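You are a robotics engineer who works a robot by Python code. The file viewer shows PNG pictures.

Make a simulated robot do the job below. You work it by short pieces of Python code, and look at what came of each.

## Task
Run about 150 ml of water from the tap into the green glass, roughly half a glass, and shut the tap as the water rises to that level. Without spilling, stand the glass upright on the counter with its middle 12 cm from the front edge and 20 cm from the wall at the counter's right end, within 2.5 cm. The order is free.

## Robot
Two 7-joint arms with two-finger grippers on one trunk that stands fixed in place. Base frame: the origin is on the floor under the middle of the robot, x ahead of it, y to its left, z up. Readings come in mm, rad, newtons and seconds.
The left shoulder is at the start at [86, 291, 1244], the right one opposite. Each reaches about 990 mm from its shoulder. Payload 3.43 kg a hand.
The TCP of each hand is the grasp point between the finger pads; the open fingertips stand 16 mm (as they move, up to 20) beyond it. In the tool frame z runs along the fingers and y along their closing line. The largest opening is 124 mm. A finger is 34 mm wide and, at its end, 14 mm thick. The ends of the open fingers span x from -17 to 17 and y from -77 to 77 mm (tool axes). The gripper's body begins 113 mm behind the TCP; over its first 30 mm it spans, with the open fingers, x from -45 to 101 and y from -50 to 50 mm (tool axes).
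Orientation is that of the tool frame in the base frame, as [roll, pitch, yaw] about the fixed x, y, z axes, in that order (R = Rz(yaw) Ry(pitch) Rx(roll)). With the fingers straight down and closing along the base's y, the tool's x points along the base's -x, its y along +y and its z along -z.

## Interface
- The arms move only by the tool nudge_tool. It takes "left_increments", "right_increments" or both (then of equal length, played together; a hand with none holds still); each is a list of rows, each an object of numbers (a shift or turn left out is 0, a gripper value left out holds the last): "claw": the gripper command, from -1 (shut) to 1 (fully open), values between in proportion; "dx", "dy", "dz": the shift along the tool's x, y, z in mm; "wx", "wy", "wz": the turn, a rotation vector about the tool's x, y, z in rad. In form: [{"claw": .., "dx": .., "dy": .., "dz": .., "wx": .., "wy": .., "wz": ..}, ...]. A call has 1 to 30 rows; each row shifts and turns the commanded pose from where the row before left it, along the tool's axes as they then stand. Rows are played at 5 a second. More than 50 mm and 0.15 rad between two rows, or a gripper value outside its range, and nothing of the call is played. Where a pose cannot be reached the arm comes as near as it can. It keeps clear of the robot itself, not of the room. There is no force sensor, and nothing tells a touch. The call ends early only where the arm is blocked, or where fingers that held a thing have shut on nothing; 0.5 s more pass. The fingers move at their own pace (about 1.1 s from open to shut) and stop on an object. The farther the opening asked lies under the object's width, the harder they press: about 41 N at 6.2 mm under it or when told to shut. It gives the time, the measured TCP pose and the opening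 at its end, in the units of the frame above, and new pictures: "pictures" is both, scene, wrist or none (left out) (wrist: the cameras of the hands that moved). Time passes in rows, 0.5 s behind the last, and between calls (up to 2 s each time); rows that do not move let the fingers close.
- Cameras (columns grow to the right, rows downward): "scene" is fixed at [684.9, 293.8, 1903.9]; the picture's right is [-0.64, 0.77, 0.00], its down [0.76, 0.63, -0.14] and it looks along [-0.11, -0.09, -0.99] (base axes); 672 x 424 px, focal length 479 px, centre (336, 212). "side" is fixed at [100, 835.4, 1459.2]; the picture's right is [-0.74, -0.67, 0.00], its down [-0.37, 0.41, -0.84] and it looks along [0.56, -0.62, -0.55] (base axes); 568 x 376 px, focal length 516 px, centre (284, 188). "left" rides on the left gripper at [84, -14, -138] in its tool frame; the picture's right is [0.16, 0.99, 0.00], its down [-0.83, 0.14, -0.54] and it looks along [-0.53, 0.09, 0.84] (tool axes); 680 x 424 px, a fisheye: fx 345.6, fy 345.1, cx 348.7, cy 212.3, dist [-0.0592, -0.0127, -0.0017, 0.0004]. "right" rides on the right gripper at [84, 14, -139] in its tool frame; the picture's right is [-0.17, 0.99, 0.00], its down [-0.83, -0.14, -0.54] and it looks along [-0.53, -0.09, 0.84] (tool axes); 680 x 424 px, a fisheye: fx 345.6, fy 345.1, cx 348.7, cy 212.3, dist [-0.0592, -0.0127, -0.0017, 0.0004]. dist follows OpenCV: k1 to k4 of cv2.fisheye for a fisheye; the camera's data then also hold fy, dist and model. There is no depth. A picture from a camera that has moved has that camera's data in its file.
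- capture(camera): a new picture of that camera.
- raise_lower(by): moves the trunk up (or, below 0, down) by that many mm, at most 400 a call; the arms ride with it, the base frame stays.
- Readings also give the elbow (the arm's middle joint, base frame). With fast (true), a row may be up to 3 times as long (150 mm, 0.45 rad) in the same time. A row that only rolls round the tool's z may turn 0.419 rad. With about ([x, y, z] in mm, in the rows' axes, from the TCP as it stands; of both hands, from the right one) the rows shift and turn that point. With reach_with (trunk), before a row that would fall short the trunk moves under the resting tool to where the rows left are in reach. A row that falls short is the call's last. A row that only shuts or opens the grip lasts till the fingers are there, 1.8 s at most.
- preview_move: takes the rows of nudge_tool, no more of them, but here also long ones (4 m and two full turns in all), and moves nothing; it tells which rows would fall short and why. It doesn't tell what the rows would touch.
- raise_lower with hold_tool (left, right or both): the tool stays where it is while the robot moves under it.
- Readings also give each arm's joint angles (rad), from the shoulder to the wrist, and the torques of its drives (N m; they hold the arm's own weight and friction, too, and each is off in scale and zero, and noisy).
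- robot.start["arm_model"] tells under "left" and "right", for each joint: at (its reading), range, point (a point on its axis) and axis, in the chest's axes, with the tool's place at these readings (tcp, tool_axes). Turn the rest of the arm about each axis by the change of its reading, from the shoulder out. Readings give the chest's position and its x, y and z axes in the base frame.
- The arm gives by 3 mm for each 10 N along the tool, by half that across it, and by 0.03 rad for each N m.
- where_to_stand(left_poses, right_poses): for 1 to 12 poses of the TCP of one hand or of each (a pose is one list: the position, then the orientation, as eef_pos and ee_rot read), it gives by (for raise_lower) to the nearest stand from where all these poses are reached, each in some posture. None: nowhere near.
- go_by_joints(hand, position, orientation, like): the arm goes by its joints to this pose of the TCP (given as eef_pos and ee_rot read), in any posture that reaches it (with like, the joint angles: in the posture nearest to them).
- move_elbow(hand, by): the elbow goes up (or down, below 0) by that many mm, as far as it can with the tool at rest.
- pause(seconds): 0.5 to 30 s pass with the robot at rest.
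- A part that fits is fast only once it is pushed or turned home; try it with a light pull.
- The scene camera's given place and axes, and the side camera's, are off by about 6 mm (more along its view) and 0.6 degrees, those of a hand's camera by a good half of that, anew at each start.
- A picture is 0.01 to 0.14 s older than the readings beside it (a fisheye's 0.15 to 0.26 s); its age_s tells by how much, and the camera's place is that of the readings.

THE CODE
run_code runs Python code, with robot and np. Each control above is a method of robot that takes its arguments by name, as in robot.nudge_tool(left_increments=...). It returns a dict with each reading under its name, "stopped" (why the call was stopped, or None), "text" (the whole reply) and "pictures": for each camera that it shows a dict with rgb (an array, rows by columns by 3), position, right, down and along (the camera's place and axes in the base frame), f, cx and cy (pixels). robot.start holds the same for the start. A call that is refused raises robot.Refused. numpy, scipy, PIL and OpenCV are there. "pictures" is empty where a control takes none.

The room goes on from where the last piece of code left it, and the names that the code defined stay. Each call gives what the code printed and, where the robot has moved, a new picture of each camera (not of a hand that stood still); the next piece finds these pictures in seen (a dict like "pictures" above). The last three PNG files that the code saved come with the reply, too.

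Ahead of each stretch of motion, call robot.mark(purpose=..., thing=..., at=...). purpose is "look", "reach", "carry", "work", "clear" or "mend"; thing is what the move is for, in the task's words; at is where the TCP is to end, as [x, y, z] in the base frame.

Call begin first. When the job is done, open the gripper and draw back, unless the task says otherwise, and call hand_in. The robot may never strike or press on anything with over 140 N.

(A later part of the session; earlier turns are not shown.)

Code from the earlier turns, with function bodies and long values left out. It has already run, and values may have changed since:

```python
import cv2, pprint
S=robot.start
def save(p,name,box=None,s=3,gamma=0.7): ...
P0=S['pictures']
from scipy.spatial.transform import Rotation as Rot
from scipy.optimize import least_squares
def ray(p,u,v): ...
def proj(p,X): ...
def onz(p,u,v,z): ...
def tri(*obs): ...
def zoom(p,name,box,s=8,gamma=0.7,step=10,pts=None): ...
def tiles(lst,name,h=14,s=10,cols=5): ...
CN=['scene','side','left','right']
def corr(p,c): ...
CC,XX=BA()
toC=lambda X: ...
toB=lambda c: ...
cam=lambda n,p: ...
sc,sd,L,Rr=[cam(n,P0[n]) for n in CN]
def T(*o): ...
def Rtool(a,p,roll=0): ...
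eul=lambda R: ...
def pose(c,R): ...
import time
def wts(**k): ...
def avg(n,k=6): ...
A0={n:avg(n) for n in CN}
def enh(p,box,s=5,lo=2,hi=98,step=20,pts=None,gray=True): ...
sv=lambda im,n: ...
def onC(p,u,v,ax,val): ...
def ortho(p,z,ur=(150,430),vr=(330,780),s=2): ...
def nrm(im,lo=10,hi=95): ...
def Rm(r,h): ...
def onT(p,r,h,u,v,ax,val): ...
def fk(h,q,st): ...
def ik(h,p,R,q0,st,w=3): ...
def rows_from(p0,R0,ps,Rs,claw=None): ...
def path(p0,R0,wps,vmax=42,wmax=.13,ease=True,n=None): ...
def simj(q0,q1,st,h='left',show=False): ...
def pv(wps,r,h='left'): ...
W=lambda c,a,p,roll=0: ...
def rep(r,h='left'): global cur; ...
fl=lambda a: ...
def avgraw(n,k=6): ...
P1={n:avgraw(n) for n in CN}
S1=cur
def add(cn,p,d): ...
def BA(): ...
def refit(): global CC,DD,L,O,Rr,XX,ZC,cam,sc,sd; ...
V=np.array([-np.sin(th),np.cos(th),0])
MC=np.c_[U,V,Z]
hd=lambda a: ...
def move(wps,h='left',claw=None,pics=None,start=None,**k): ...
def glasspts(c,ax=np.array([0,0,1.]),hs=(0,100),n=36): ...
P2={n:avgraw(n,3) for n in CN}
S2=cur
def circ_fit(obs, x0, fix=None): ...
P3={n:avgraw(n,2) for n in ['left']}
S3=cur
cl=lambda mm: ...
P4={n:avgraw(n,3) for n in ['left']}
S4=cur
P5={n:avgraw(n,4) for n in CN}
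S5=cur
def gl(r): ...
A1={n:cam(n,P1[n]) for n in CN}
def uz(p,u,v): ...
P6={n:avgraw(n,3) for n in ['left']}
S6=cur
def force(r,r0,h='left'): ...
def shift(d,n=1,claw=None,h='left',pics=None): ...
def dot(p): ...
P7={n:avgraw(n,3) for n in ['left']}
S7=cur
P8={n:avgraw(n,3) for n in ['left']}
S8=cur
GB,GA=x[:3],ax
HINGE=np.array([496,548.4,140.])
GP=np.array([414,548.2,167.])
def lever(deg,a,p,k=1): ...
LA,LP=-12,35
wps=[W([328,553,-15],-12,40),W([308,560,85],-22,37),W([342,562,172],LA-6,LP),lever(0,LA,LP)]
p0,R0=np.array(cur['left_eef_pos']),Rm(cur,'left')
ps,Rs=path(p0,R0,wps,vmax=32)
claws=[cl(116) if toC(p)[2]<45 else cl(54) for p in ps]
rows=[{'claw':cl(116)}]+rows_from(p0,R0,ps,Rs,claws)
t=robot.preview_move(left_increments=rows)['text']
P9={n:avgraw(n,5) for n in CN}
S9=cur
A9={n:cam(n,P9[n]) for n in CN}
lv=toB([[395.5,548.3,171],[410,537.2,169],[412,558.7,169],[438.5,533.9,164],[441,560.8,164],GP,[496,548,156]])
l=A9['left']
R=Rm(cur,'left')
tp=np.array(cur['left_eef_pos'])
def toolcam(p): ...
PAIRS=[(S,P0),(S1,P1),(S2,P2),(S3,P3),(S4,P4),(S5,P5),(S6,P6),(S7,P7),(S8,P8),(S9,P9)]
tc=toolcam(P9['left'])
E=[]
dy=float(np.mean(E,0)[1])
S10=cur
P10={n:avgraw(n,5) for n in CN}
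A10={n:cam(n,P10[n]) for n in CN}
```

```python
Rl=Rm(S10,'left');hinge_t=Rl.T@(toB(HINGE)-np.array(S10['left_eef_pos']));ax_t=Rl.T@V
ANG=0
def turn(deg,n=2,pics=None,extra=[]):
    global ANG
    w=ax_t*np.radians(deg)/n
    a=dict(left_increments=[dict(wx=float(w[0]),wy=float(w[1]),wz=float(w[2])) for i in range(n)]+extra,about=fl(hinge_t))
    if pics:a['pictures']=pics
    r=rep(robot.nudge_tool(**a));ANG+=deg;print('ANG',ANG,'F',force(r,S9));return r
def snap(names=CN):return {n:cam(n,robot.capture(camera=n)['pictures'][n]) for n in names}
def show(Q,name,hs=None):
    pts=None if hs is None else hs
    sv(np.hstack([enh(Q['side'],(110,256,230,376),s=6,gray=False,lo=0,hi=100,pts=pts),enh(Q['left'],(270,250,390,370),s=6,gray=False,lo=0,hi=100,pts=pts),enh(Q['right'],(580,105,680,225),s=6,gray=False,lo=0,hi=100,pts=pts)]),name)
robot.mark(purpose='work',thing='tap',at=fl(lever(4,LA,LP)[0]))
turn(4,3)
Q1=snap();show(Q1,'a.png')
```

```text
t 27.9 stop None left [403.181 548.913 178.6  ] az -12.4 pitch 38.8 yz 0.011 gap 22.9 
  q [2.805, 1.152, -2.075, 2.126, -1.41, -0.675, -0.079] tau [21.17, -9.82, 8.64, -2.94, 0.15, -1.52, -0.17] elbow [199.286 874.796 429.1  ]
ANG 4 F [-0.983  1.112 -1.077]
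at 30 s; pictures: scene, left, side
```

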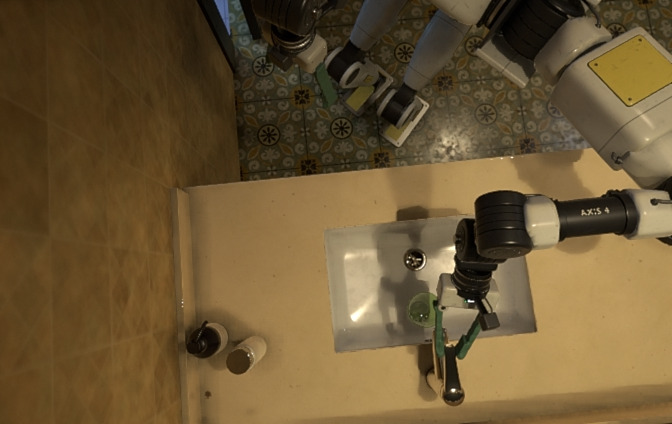

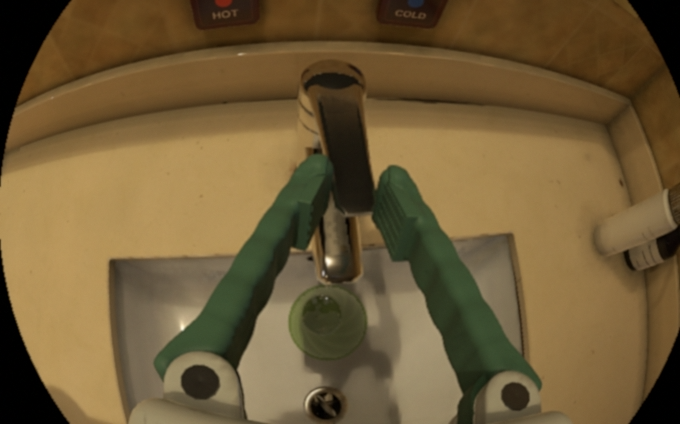

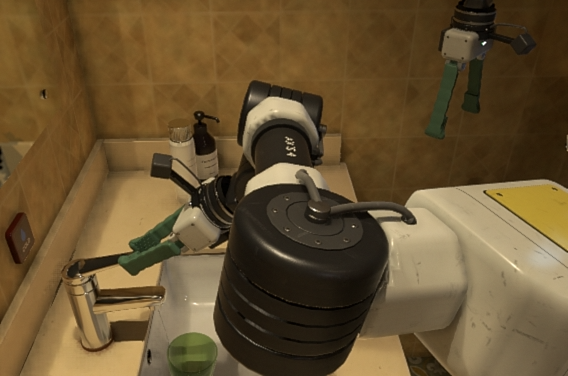

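```python
Q2={n:cam(n,seen[n]) for n in seen}
def show2(Q,name,pts=None):
    sv(np.hstack([enh(Q['side'],(130,276,230,376),s=7,gray=False,lo=0,hi=100,pts=pts),enh(Q['left'],(280,270,380,370),s=7,gray=False,lo=0,hi=100,pts=pts,step=10),enh(Q['scene'],(395,260,455,360),s=7,gray=False,lo=0,hi=100,pts=pts)]),name)
show2(Q2,'q2.png')
```

```text
at 30 s; pictures: q2.png
```

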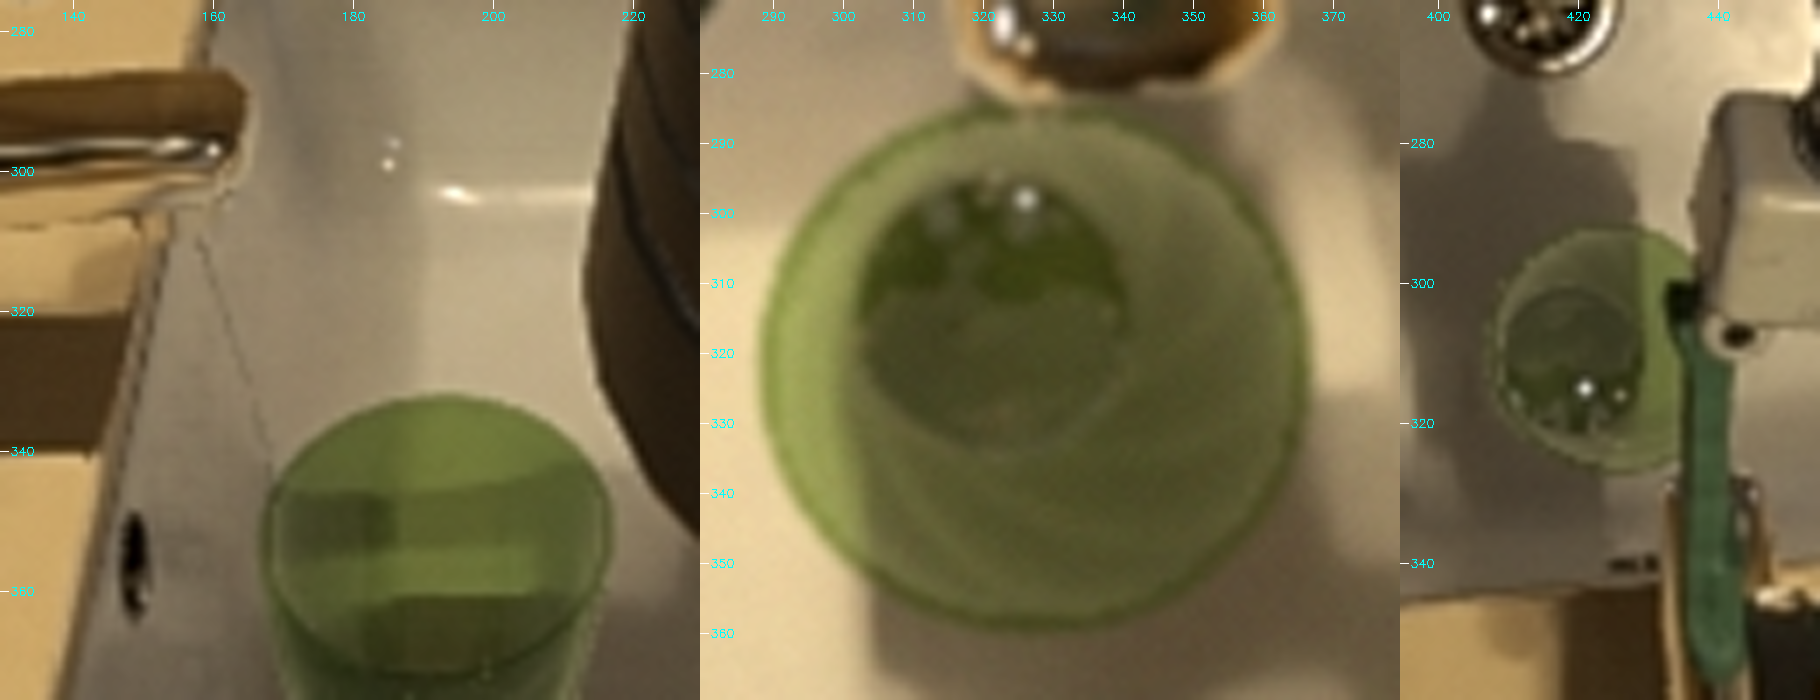

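```python
print([onC(Q2['side'],u,v,1,548) for u,v in[(158,310),(162,322),(167.5,339)]])
robot.mark(purpose='work',thing='tap',at=fl(lever(6,LA,LP)[0]))
r=turn(2.2,2,pics='both');print(r['pictures'].keys())
```

```text
[array([389.622, 548.   ,  63.627]), array([386.763, 548.   ,  36.191]), array([382.796, 548.   ,  -4.462])]
t 31.3 stop None left [404.735 548.621 182.5  ] az -12.8 pitch 41.0 yz 0.020 gap 22.9 
  q [2.817, 1.152, -2.058, 2.096, -1.412, -0.613, -0.105] tau [21.92, -10.32, 9.0, -3.22, 0.66, -1.79, 0.13] elbow [204.26 879.01 428.7 ]
ANG 6.2 F [-2.647  3.054 -1.048]
dict_keys(['scene', 'left'])
at 32 s; pictures: scene, left, side
```

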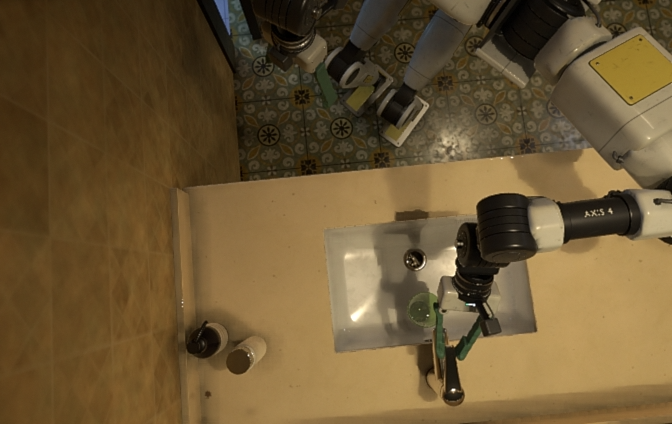

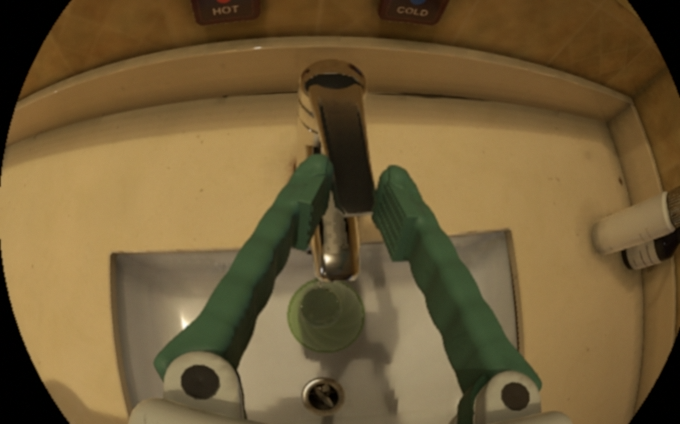

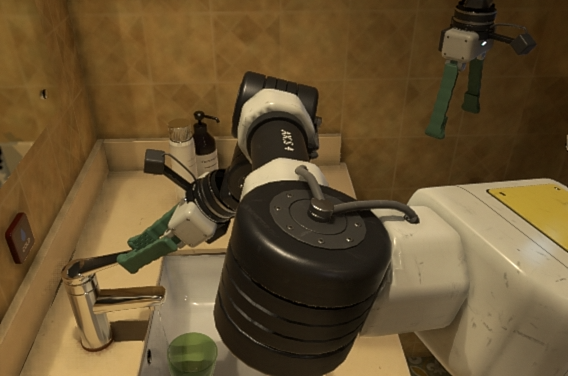

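```python
HB=3.5
rin=lambda h:24.4+(h-HB)*(40.2-24.4)/(100.2-HB)
def vol(h):r=rin(h);return np.pi*(h-HB)/3*(24.4**2+24.4*r+r*r)/1000
hh=np.linspace(HB,100,200);hof=lambda ml:np.interp(ml,vol(hh),hh)
def levelpts(ml,B=None,A=None,n=36):
    B=GB if B is None else B;A=GA if A is None else A
    zl=B[2]+A[2]*hof(ml);e1=np.cross([0,1,0],A);e1/=np.linalg.norm(e1);e2=np.cross(A,e1);o=[]
    for t in np.linspace(0,2*np.pi,n,endpoint=False):
        e=np.cos(t)*e1+np.sin(t)*e2;h=hof(ml)
        for i in range(4):h=(zl-B[2]-rin(h)*e[2])/A[2]
        o.append(B+A*h+rin(h)*e)
    return toB(np.array(o))
print({m:round(float(hof(m)),1) for m in(25,50,75,100,125,150,175)})
Q3={n:cam(n,seen[n]) for n in seen}
show2(Q3,'q3.png')
```

```text
{25: 15.8, 50: 26.5, 75: 36.0, 100: 44.6, 125: 52.5, 150: 59.8, 175: 66.6}
at 32 s; pictures: q3.png
```

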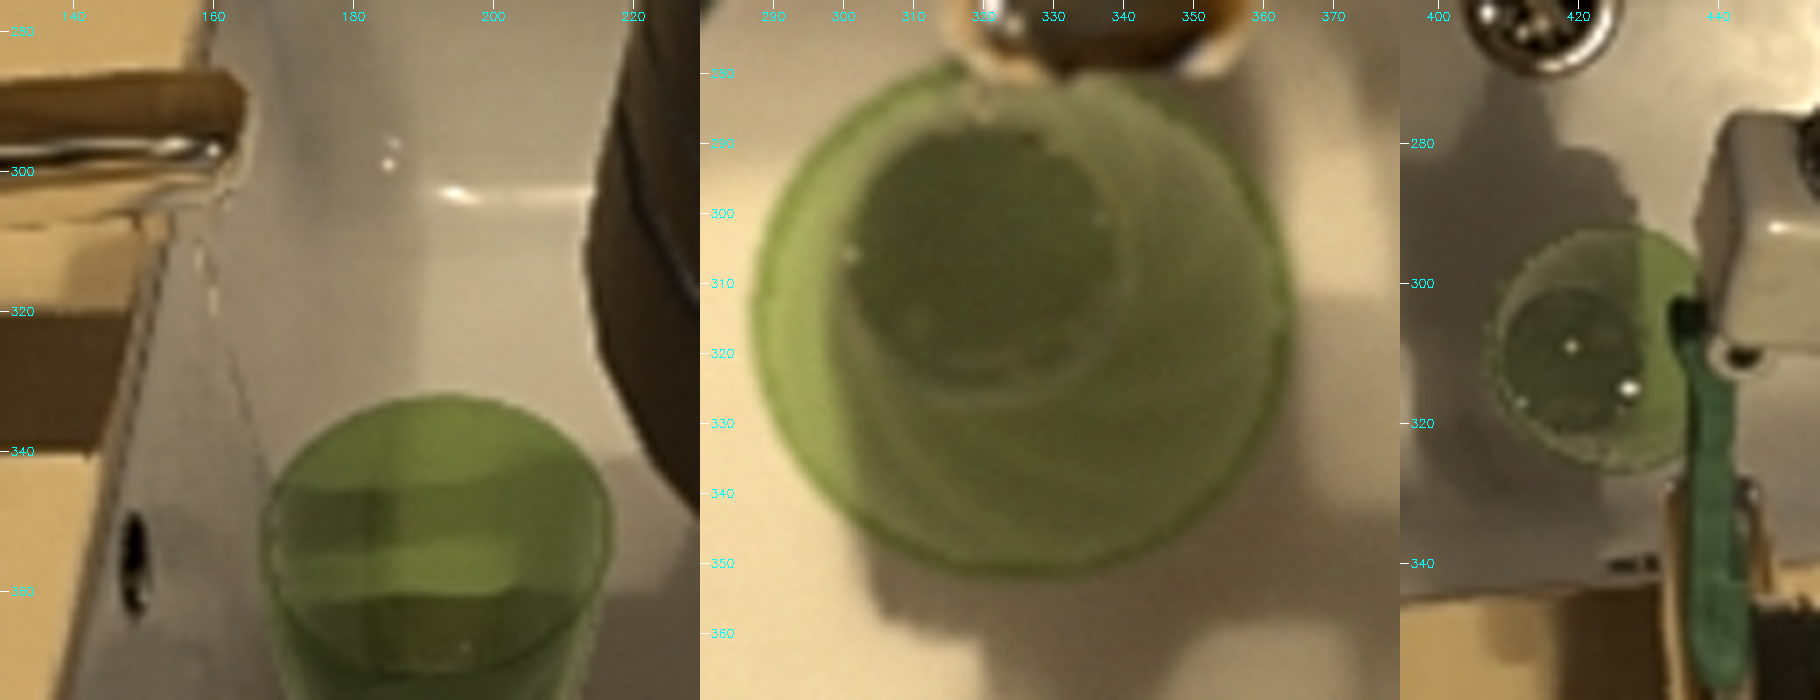

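```python
from scipy.ndimage import map_coordinates, gaussian_filter1d
def samp(p,uv,ch=None):
    im=np.asarray(p['rgb'],float)
    return np.stack([map_coordinates(im[...,c],[uv[...,1],uv[...,0]],order=1,mode='nearest') for c in range(3)],-1)
def ring(B,A,h,r,n=90):
    e1=np.cross([0,1,0],A);e1/=np.linalg.norm(e1);e2=np.cross(A,e1);t=np.linspace(0,2*np.pi,n,endpoint=False)[:,None]
    return toB(B+A*h+r*(np.cos(t)*e1+np.sin(t)*e2))
def align(p,B,A,rng=5):
    a=proj(p,ring(B,A,100.2,41.6));b=proj(p,ring(B,A,100.2,44.2));best=None
    g=np.arange(-rng,rng+.01,.25);D=np.stack(np.meshgrid(g,g),-1).reshape(-1,1,2)
    gr=lambda c:(c[...,1]-c[...,2])/(c[...,1]+c[...,2]+1)
    s=(gr(samp(p,a+D))-gr(samp(p,b+D))).mean(1);return D[s.argmax(),0]
MLS=np.arange(4,240,2);LP_=np.array([levelpts(m,n=90) for m in MLS])
def profile(p,sel=None):
    d=align(p,GB,GA);uv=proj(p,LP_.reshape(-1,3)).reshape(len(MLS),90,2)+d
    return samp(p,uv),d
def polar(Qs,name,cams=('left','side','right','scene')):
    cols=[]
    for Q in Qs:
      for n in cams:
        if n not in Q:continue
        c,d=profile(Q[n]);print(n,d,end='; ')
        lo,hi=np.percentile(c,[1,97],axis=(0,1));c=np.clip((c-lo)/(hi-lo),0,1)*255
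        im=cv2.resize(c.astype(np.uint8),None,fx=4,fy=7,interpolation=cv2.INTER_LINEAR)
        for m in range(10,240,10):
            y=int(((m-4)/2+.5)*7);cv2.line(im,(0,y),(8,y),(255,255,255));cv2.putText(im,str(m),(10,y+4),0,.4,(255,255,255))
        cols.append(im)
    sv(np.hstack(cols),name)
r=robot.pause(seconds=4);print(r['clock'])
r=robot.capture(camera='right');print(r.keys(),r.get('clock'));RR4=cam('right',r['pictures']['right'])
```

```text
38.6
dict_keys(['stopped', 'text', 'taken', 'pictures']) None
at 39 s; pictures: scene, side
```

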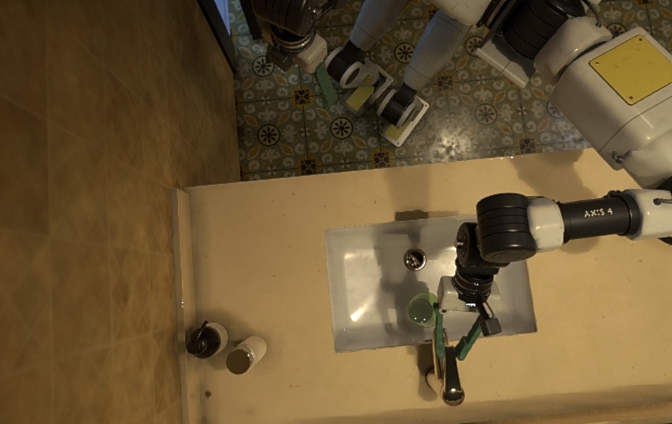

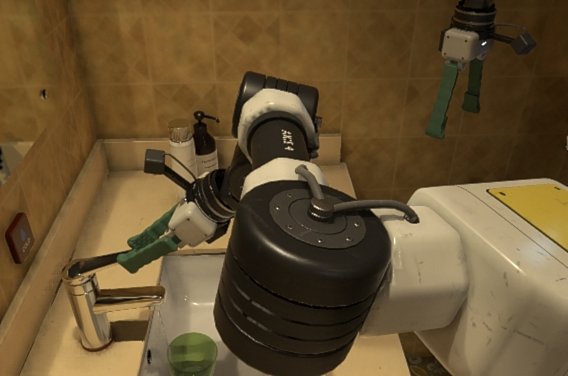

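```python
Q4={n:cam(n,seen[n]) for n in seen};print(Q4.keys())
if 'left' not in Q4:Q4.update(snap(['left']))
Q4.setdefault('right',RR4)
show(Q4,'q4.png');polar([{'left':Q3['left']},Q4],'p4.png')
```

```text
dict_keys(['scene', 'right', 'left', 'side'])
left [-1.  0.]; left [0.  0.5]; side [0.5 1. ]; right [ 0.25 -0.5 ]; scene [ 0.25 -0.75];
at 39 s; pictures: p4.png
```

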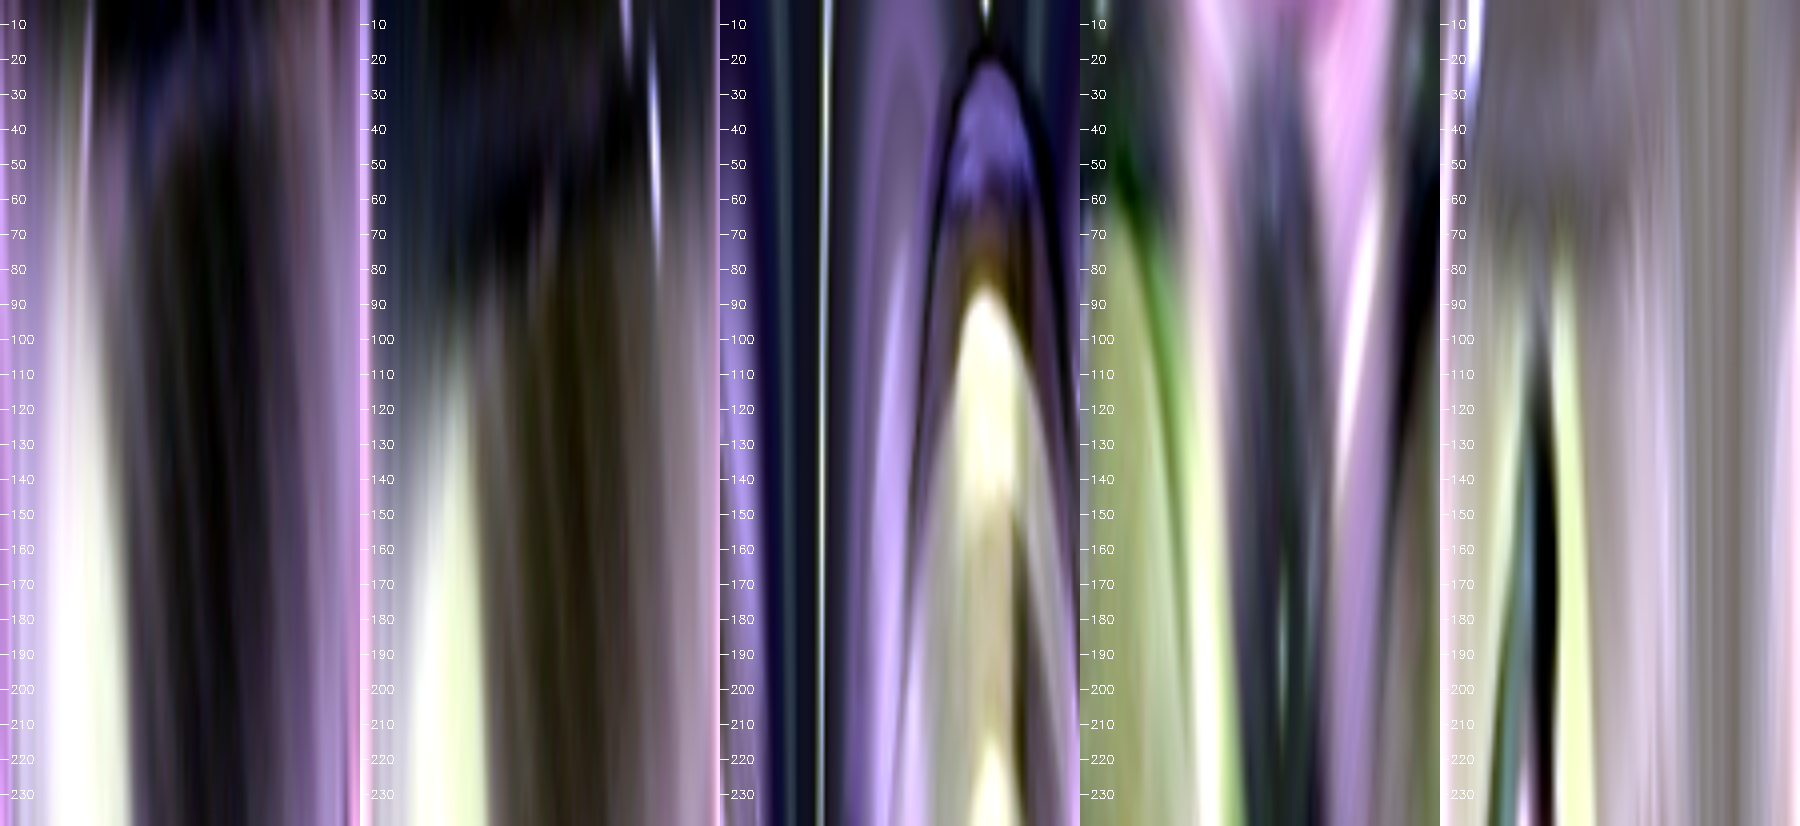

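```python
def show3(Q,name,ml=None,ref=None):
    pts=None if ml is None else levelpts(ml,n=24)
    bx=dict(side=(160,312,224,376),left=(283,272,367,356),right=(580,120,644,184))
    row=lambda pts:np.hstack([cv2.resize(enh(Q[n],bx[n],s=10,gray=False,lo=0,hi=80,pts=pts,step=10),(600,600),interpolation=cv2.INTER_AREA) for n in bx])
    sv(np.vstack([row(None),row(pts)]),name)
time.sleep(1.2)
show3(Q4,'q4b.png',62)
def blue(p,sl):
    c,d=profile(p);c=c[:,sl].mean(1);return c[:,2]/c[:,1]
for n,sl,ref in(('side',slice(62,72),Q3['side']),('left',slice(42,68),Q2['left']),('right',slice(0,10),A10['right']),('scene',slice(35,55),Q2['scene'])):
    print(n,dict(zip(MLS[:60:2].tolist(),np.round(100*(blue(Q4[n],sl)-blue(ref,sl)))[:60:2].astype(int).tolist())))
print('Q3',dict(zip(MLS[:30:1].tolist(),np.round(100*(blue(Q3['left'],slice(42,68))-blue(A10['left'],slice(42,68))))[:30].astype(int).tolist())))
```

```text
side {4: 1, 8: -1, 12: 0, 16: 1, 20: 1, 24: 5, 28: 10, 32: 14, 36: 17, 40: 15, 44: 17, 48: 18, 52: 17, 56: 14, 60: 11, 64: 8, 68: 5, 72: 3, 76: 1, 80: 0, 84: -1, 88: -2, 92: -1, 96: -1, 100: 0, 104: 0, 108: 0, 112: 0, 116: 0, 120: 0}
left {4: 3, 8: 3, 12: 3, 16: 3, 20: 3, 24: 3, 28: 4, 32: 5, 36: 6, 40: 7, 44: 7, 48: 7, 52: 6, 56: 6, 60: 6, 64: 5, 68: 5, 72: 4, 76: 3, 80: 3, 84: 2, 88: 1, 92: 1, 96: 0, 100: 0, 104: 0, 108: 0, 112: 0, 116: 0, 120: 0}
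right {4: 5, 8: 4, 12: 4, 16: 5, 20: 6, 24: 7, 28: 7, 32: 7, 36: 7, 40: 8, 44: 9, 48: 9, 52: 9, 56: 8, 60: 7, 64: 6, 68: 5, 72: 5, 76: 5, 80: 4, 84: 4, 88: 3, 92: 3, 96: 3, 100: 3, 104: 2, 108: 2, 112: 2, 116: 2, 120: 2}
scene {4: 3, 8: 4, 12: 4, 16: 4, 20: 4, 24: 3, 28: 2, 32: 2, 36: 1, 40: 0, 44: 0, 48: -1, 52: -1, 56: -1, 60: -1, 64: -1, 68: 0, 72: 1, 76: 1, 80: 2, 84: 2, 88: 3, 92: 3, 96: 3, 100: 3, 104: 3, 108: 3, 112: 2, 116: 2, 120: 2}
Q3 {4: 14, 6: 14, 8: 13, 10: 12, 12: 11, 14: 11, 16: 10, 18: 9, 20: 9, 22: 8, 24: 7, 26: 7, 28: 6, 30: 6, 32: 5, 34: 4, 36: 4, 38: 3, 40: 3, 42: 2, 44: 2, 46: 1, 48: 1, 50: 0, 52: 0, 54: 0, 56: 0, 58: 0, 60: -1, 62: -1}
at 39 s; pictures: q4b.png
```

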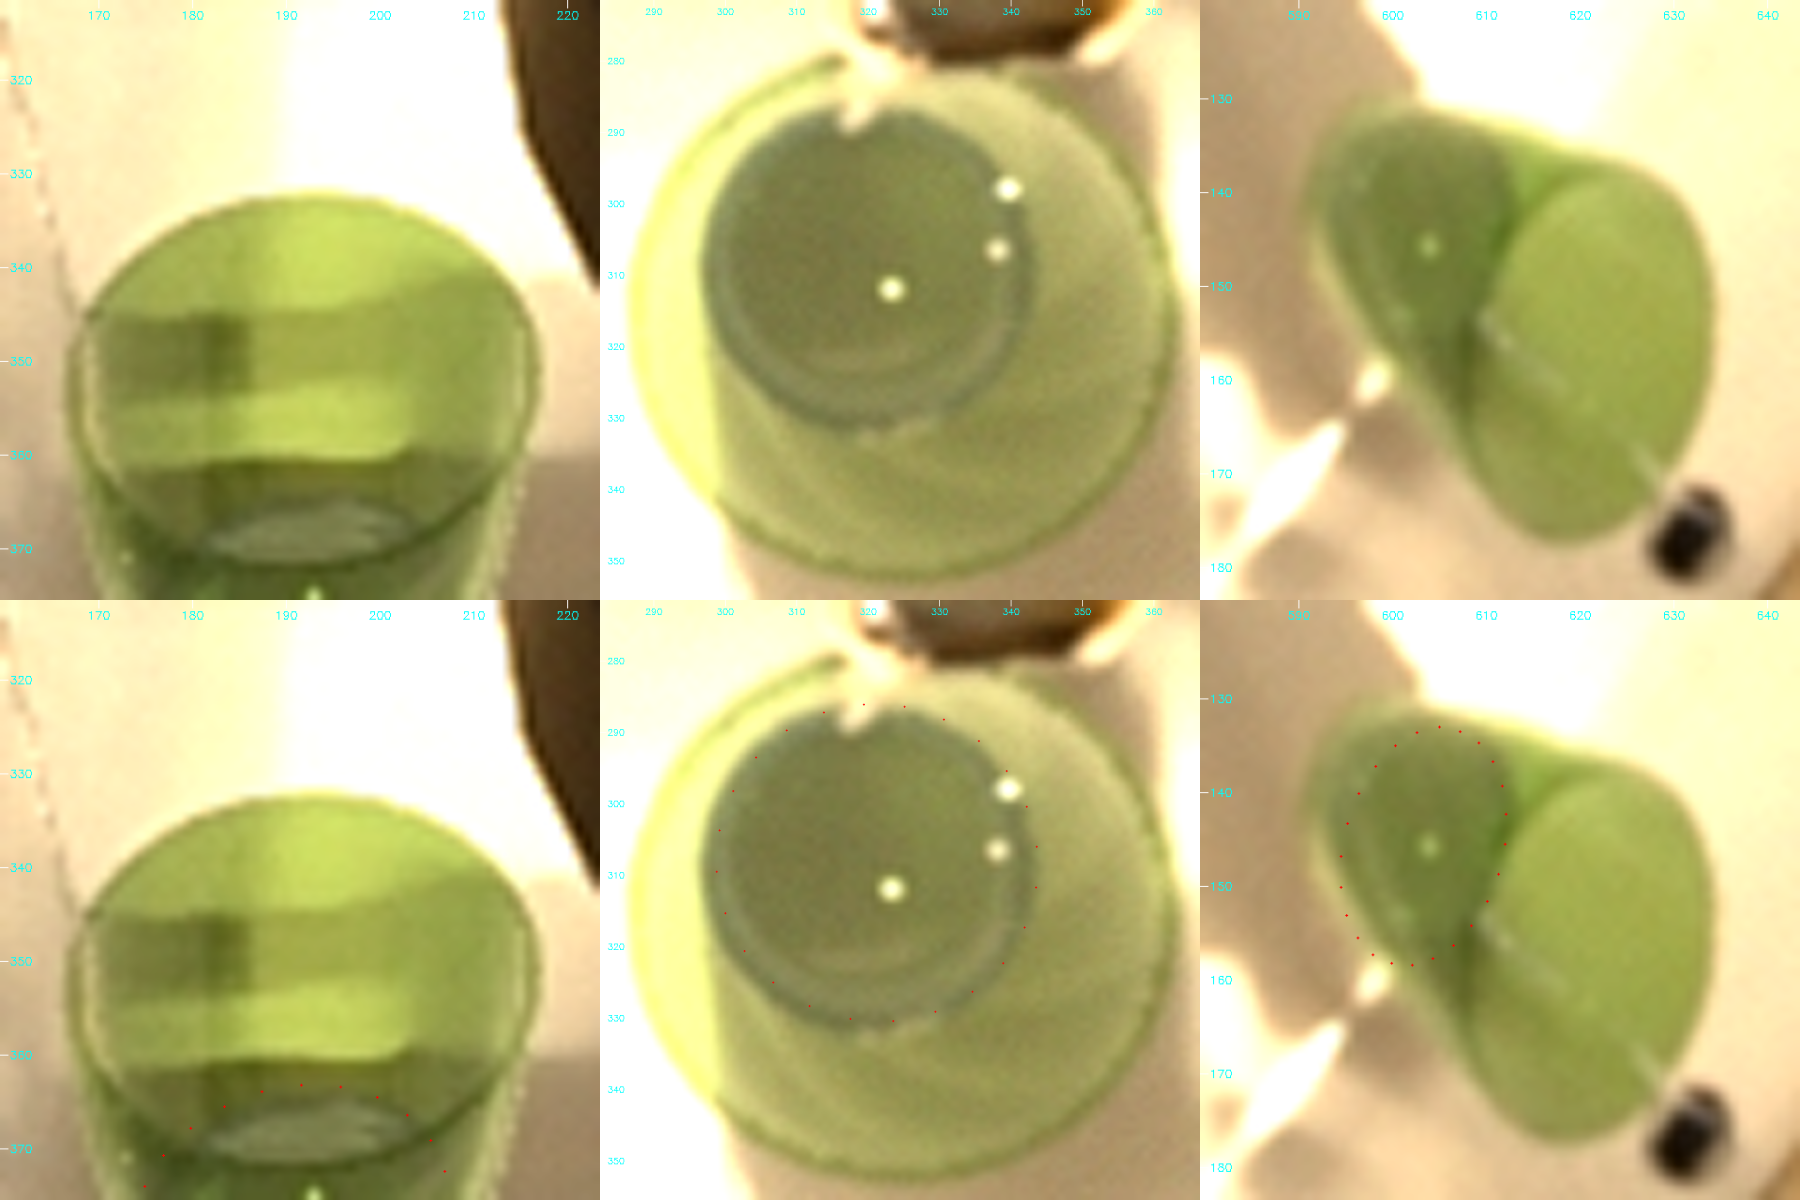

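```python
r=robot.pause(seconds=3.5);print(r['clock'])
```

```text
45.6
at 46 s; pictures: scene, side
```

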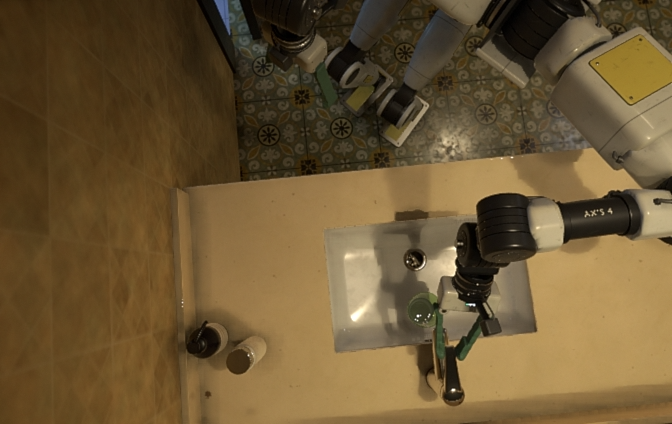

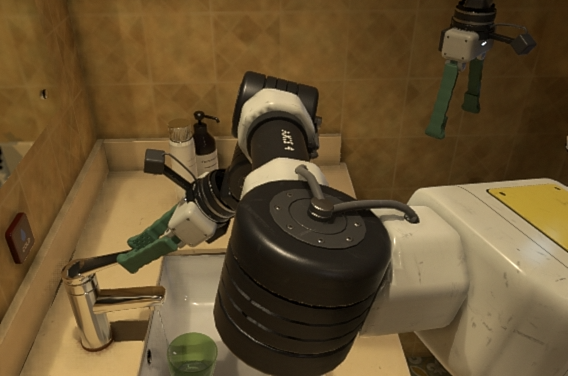

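```python
Q5={n:cam(n,seen[n]) for n in seen};print(Q5.keys())
for n,sl,ref in(('side',slice(62,72),Q3['side']),('left',slice(30,68),Q2['left']),('right',slice(0,10),A10['right'])):
    print(n,dict(zip(MLS[36:84:2].tolist(),np.round(100*(blue(Q5[n],sl)-blue(ref,sl)))[36:84:2].astype(int).tolist())))
time.sleep(1.2)
show3(Q5,'q5.png',112)
```

```text
dict_keys(['scene', 'right', 'left', 'side'])
side {76: 17, 80: 13, 84: 7, 88: 2, 92: 1, 96: 1, 100: 1, 104: 0, 108: 0, 112: 0, 116: 0, 120: 0, 124: 0, 128: 0, 132: 0, 136: 0, 140: 0, 144: 0, 148: 0, 152: 0, 156: -1, 160: -1, 164: -1, 168: -1}
left {76: 6, 80: 5, 84: 4, 88: 4, 92: 3, 96: 3, 100: 3, 104: 2, 108: 2, 112: 2, 116: 1, 120: 1, 124: 1, 128: 0, 132: 0, 136: 0, 140: 0, 144: 0, 148: 0, 152: 0, 156: -1, 160: -1, 164: -1, 168: -1}
right {76: 14, 80: 13, 84: 11, 88: 9, 92: 7, 96: 6, 100: 6, 104: 5, 108: 4, 112: 3, 116: 3, 120: 2, 124: 2, 128: 2, 132: 2, 136: 2, 140: 2, 144: 2, 148: 2, 152: 2, 156: 2, 160: 2, 164: 2, 168: 1}
at 46 s; pictures: q5.png
```

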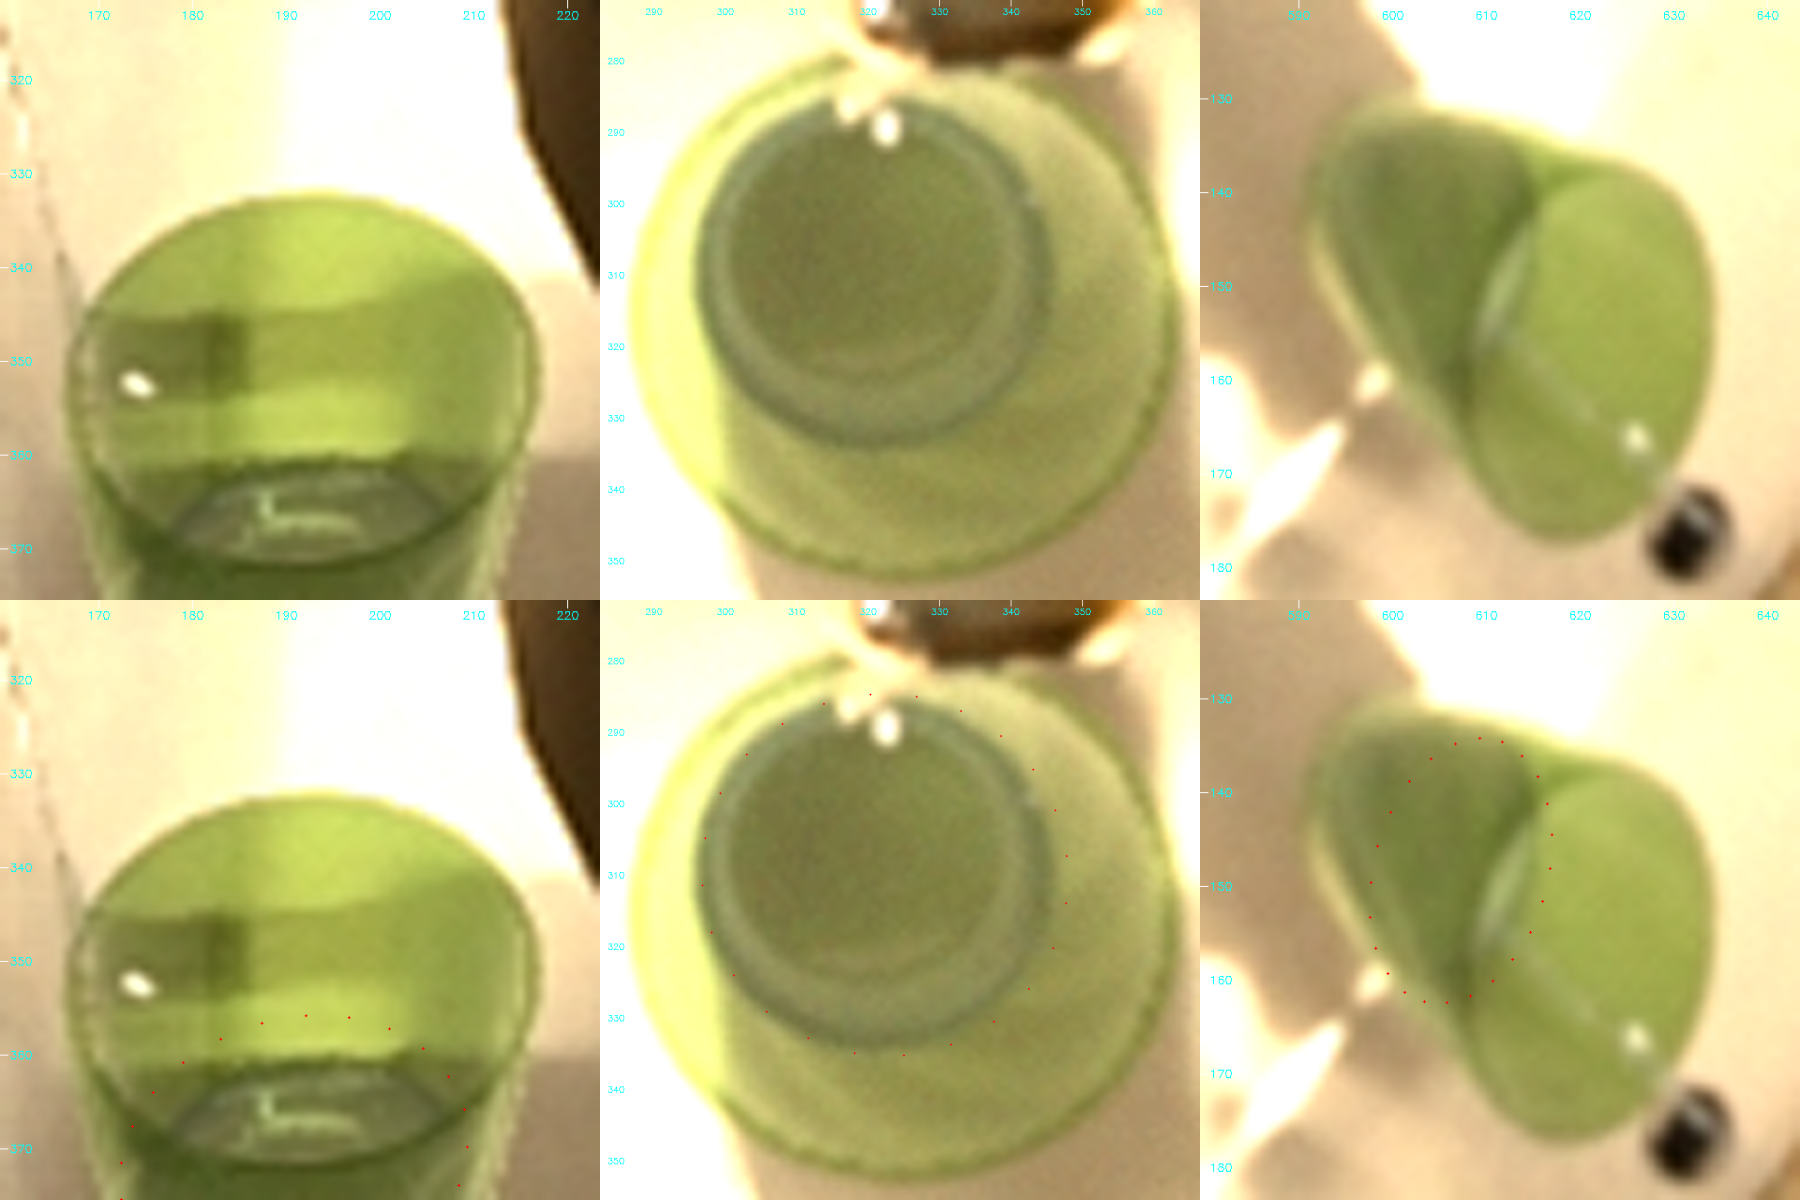

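```python
def onaxis(p,B,A,uvs,rimuv=None):
    def f(x):
        c=B+A*x[0];r=[]
        for u,v in uvs:
            o,d=ray(p,u,v);o=toC(o);d=d@MC;q=o+d*((c-o)@A/(d@A));r.append(np.linalg.norm(q-c)-x[1])
        return r
    s=least_squares(f,[8,25]);return s.x,np.std(s.fun)
l3=cam('left',P3['left'])
ob=[(l3,u,v,1) for u,v in[(214.8,172),(229,126),(270,86),(322,74.8),(375,88),(415,123),(431.5,178),(415,232),(375,264.5),(327,275.5),(280,267),(235,229)]]+[(l3,u,v,0) for u,v in[(277,225),(351.5,225),(314,189.3),(314,262.5)]]
x,e=circ_fit(ob,np.array([261,116,1,0,0,100.2,42.5,25]),[99,99,.1,.0001,.0001,5,5,5]);print(x,e)
print(onaxis(l3,x[:3],np.array([0,0,1.]),[(273.5,221),(315,182),(356.5,221),(314,263)]))
time.sleep(1.2)
sv(np.hstack([enh(P3['left'],(260,165,370,280),s=6,lo=0,hi=95,step=10),enh(P6['left'],(285,190,395,305),s=6,lo=0,hi=95,step=10),enh(P1['left'],(295,0,370,69),s=10,lo=0,hi=60,step=10,gray=False)]),'b5.png')
sv(np.hstack([enh(A0['side'],(240,130,292,192),s=14,lo=0,hi=50,step=5,gray=False,pts=toB([[206,85.5+26.5+.155*h,1.7+h] for h in(0,10,20)])),enh(A1['right'],(400,285,460,347),s=14,lo=0,hi=50,step=5,gray=False)]),'c5.png')
```

```text
[261.612 115.858   1.     -0.      0.     98.388  43.233  24.656] 0.6044597462826423
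(array([ 9.54 , 26.323]), np.float64(0.22892668976874123))
at 46 s; pictures: c5.png
```

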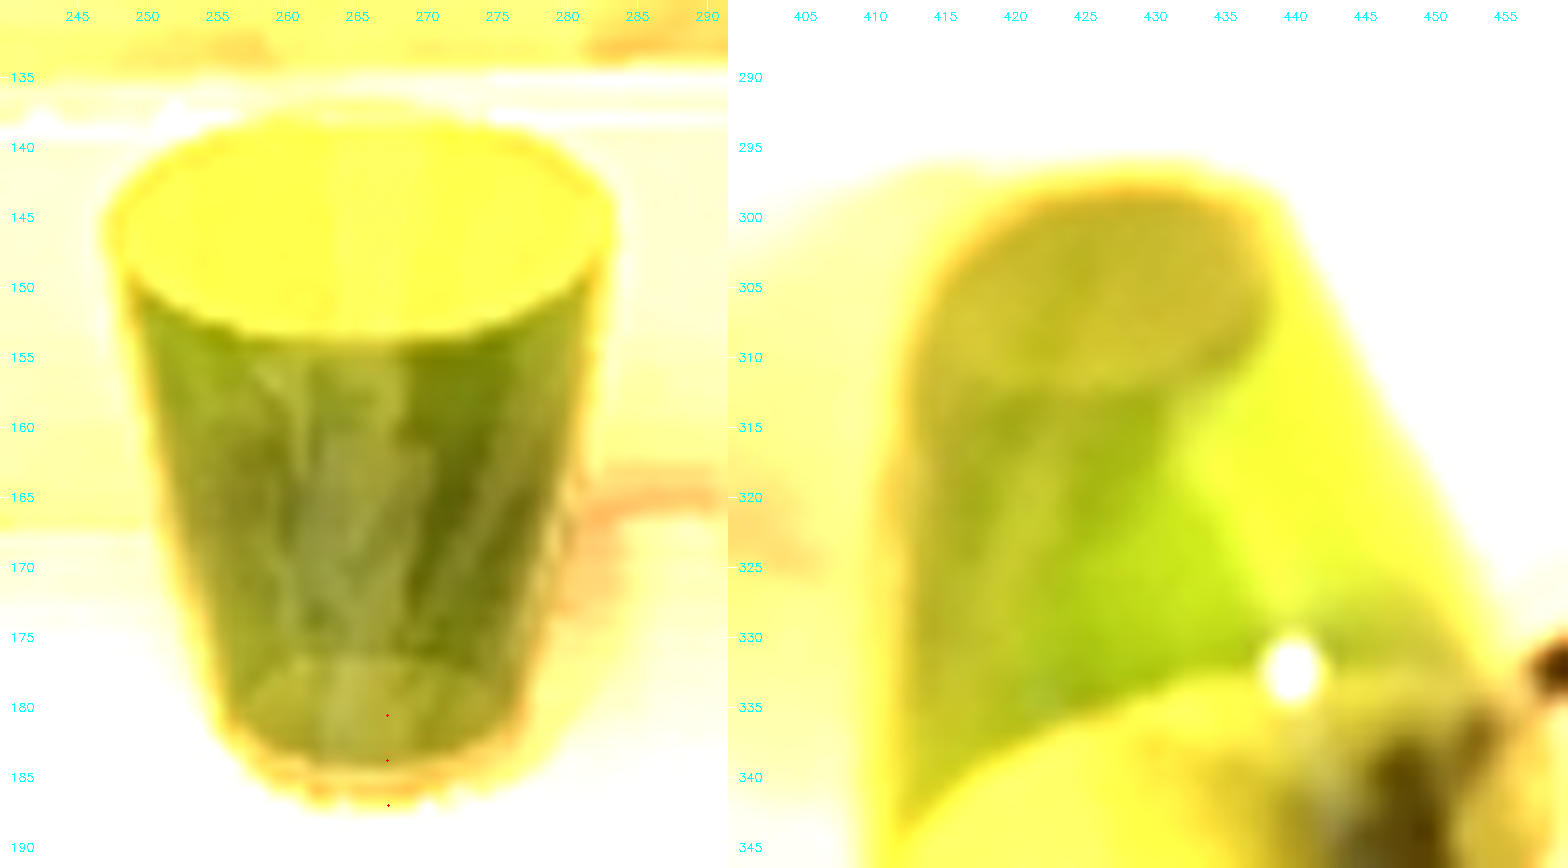

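```python
r=robot.pause(seconds=8.5);print(r['clock'])
```

```text
57.1
at 57 s; pictures: scene, side
```

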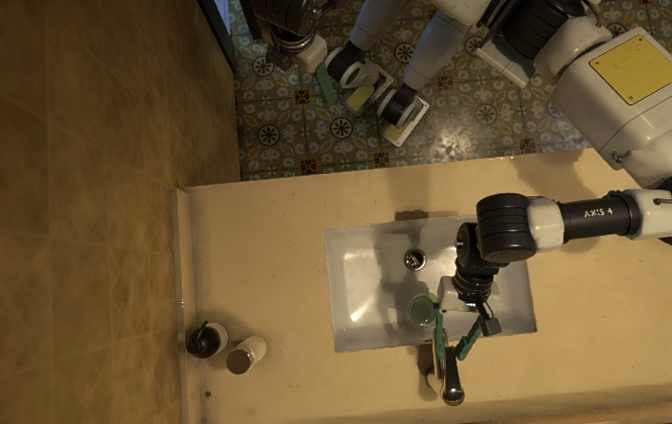

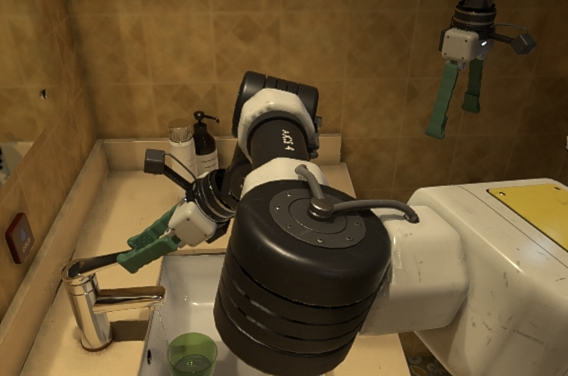

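```python
HB=9.5
rin=lambda h:26+(h-HB)*(40.4-26)/(100-HB)+.6*np.sin(np.pi*np.clip((h-HB)/90.5,0,1))
hh=np.linspace(HB,100,400);vv=np.r_[0,np.cumsum(np.pi*rin((hh[1:]+hh[:-1])/2)**2*np.diff(hh))]/1000
hof=lambda ml:np.interp(ml,vv,hh);vol=lambda h:np.interp(h,hh,vv)
print(vv[-1],hof(150))
LP_=np.array([levelpts(m,n=90) for m in MLS])
Q6={n:cam(n,seen[n]) for n in seen}
def edge(p,ref,sl,lo,hi):
    a,_=profile(p);b,_=profile(ref);a=a[:,sl].mean(1);b=b[:,sl].mean(1)
    s=np.log(a[:,2]/a[:,0])-np.log(b[:,2]/b[:,0]);g=-np.gradient(gaussian_filter1d(s,1.5));g[(MLS<lo)|(MLS>hi)]=0
    w=np.clip(g-.5*g.max(),0,None);return round(float((w*MLS).sum()/w.sum()),1)
REF=(('side',slice(62,72),Q3['side']),('left',slice(30,68),Q2['left']),('right',slice(0,10),A10['right']))
for Q,lo,hi in((Q4,35,90),(Q5,60,120),(Q6,90,190)):print([edge(Q[n],ref,sl,lo,hi) for n,sl,ref in REF])
time.sleep(1.2)
show3(Q6,'q6.png',125)
```

```text
325.5575648942178 60.576762615207315
[53.5, 58.6, 48.1]
[73.0, 79.1, 81.6]
[117.9, 129.6, 123.2]
at 57 s; pictures: q6.png
```

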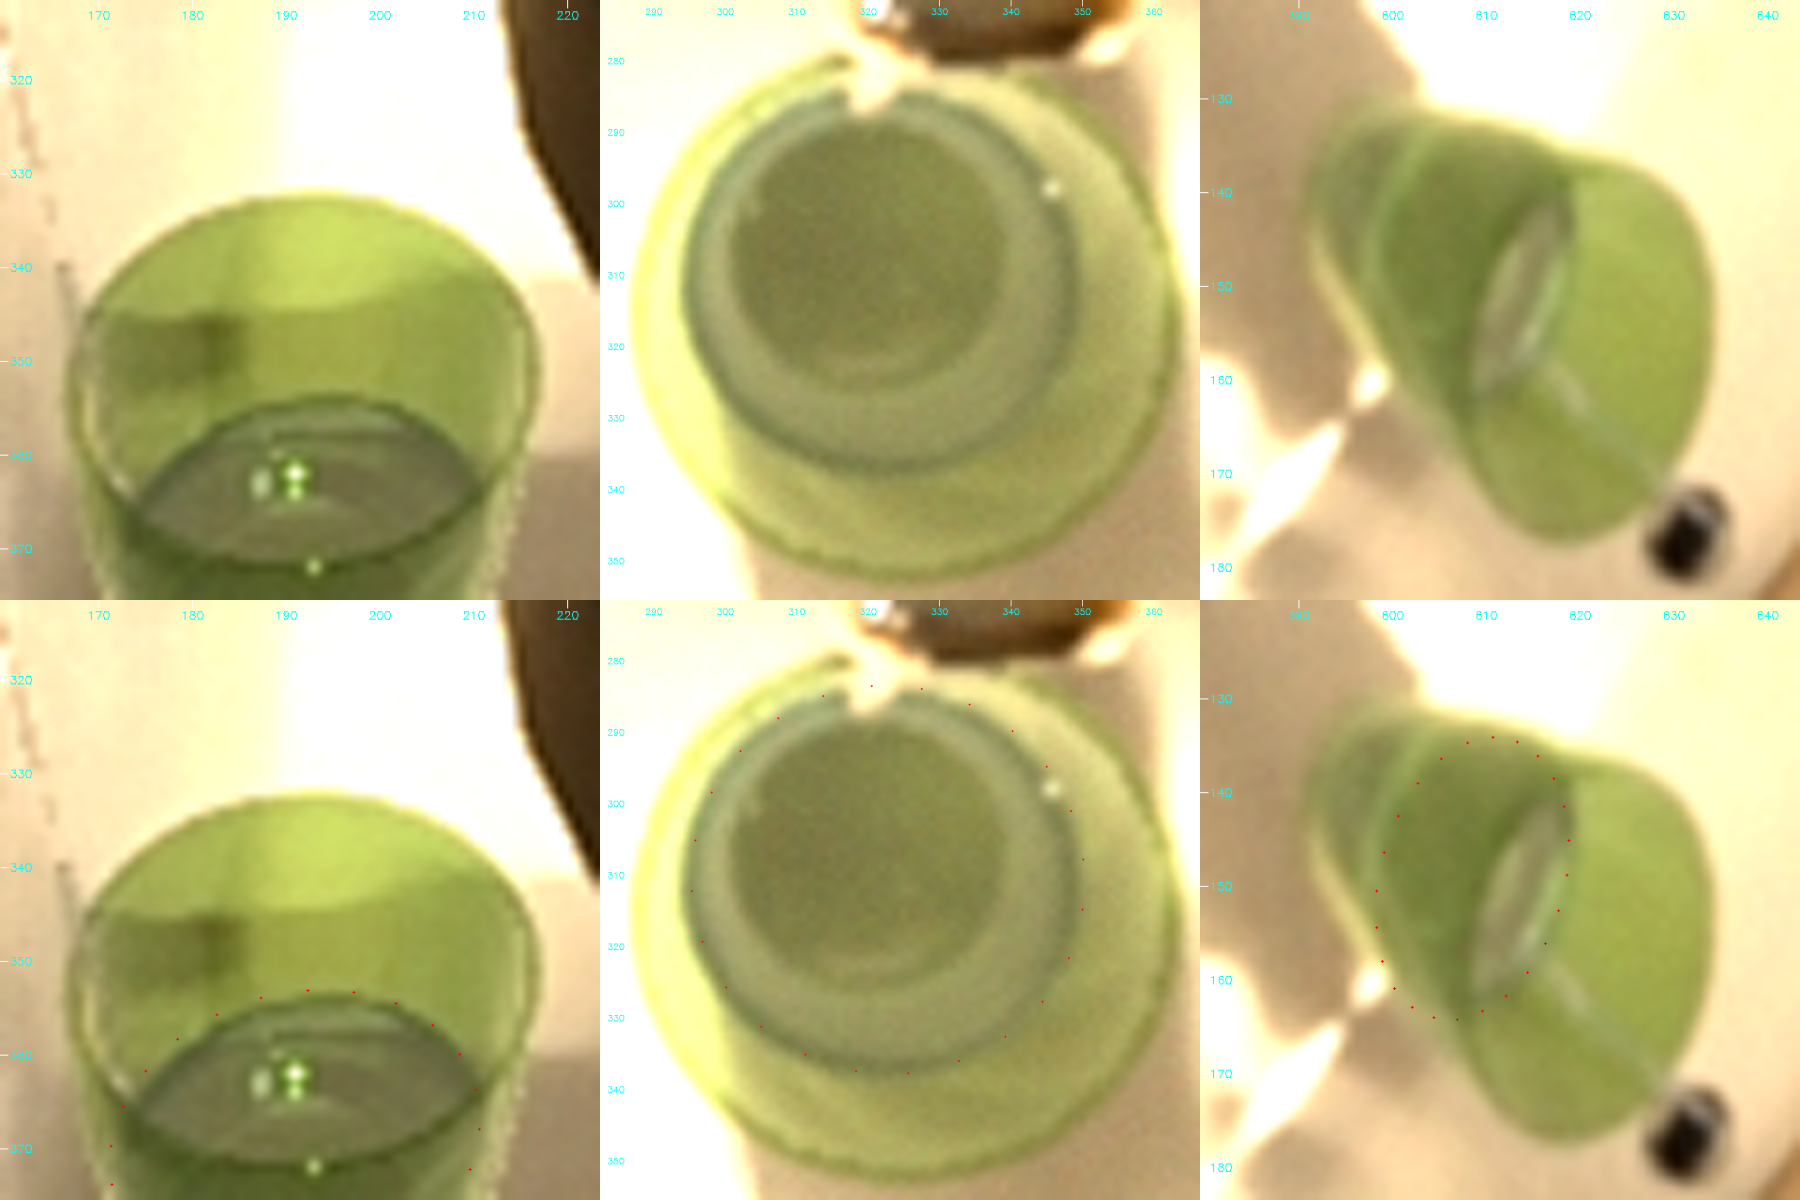

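```python
robot.mark(purpose='work',thing='tap',at=fl(S10['left_eef_pos']))
r=robot.pause(seconds=3);print(r['clock'])
rem=65.3-r['clock']
if rem>=.5:r=robot.pause(seconds=float(rem));print(r['clock'])
turn(-7.4,3)
Q7={n:cam(n,avgraw(n,5)) for n in CN}
print([edge(Q7[n],ref,sl,110,210) for n,sl,ref in REF])
time.sleep(1.2)
show3(Q7,'q7.png',155)
sv(np.hstack([enh(A10['side'],(50,220,220,376),s=5,gray=False,lo=0,hi=100),enh(Q7['side'],(50,220,220,376),s=5,gray=False,lo=0,hi=100)]),'s7.png')
```

```text
61.2
65.6
t 67.0 stop None left [401.35  550.196 173.1  ] az -11.5 pitch 33.4 yz -0.002 gap 22.9 
  q [2.761, 1.126, -2.103, 2.171, -1.438, -0.82, 0.024] tau [19.62, -8.79, 7.64, -1.95, 0.44, -0.99, -0.26] elbow [208.905 862.79  424.1  ]
ANG -1.2000000000000002 F [-0.518  2.267  1.844]
[155.9, 159.4, 160.9]
at 67 s; pictures: scene, left, side, q7.png, s7.png
```

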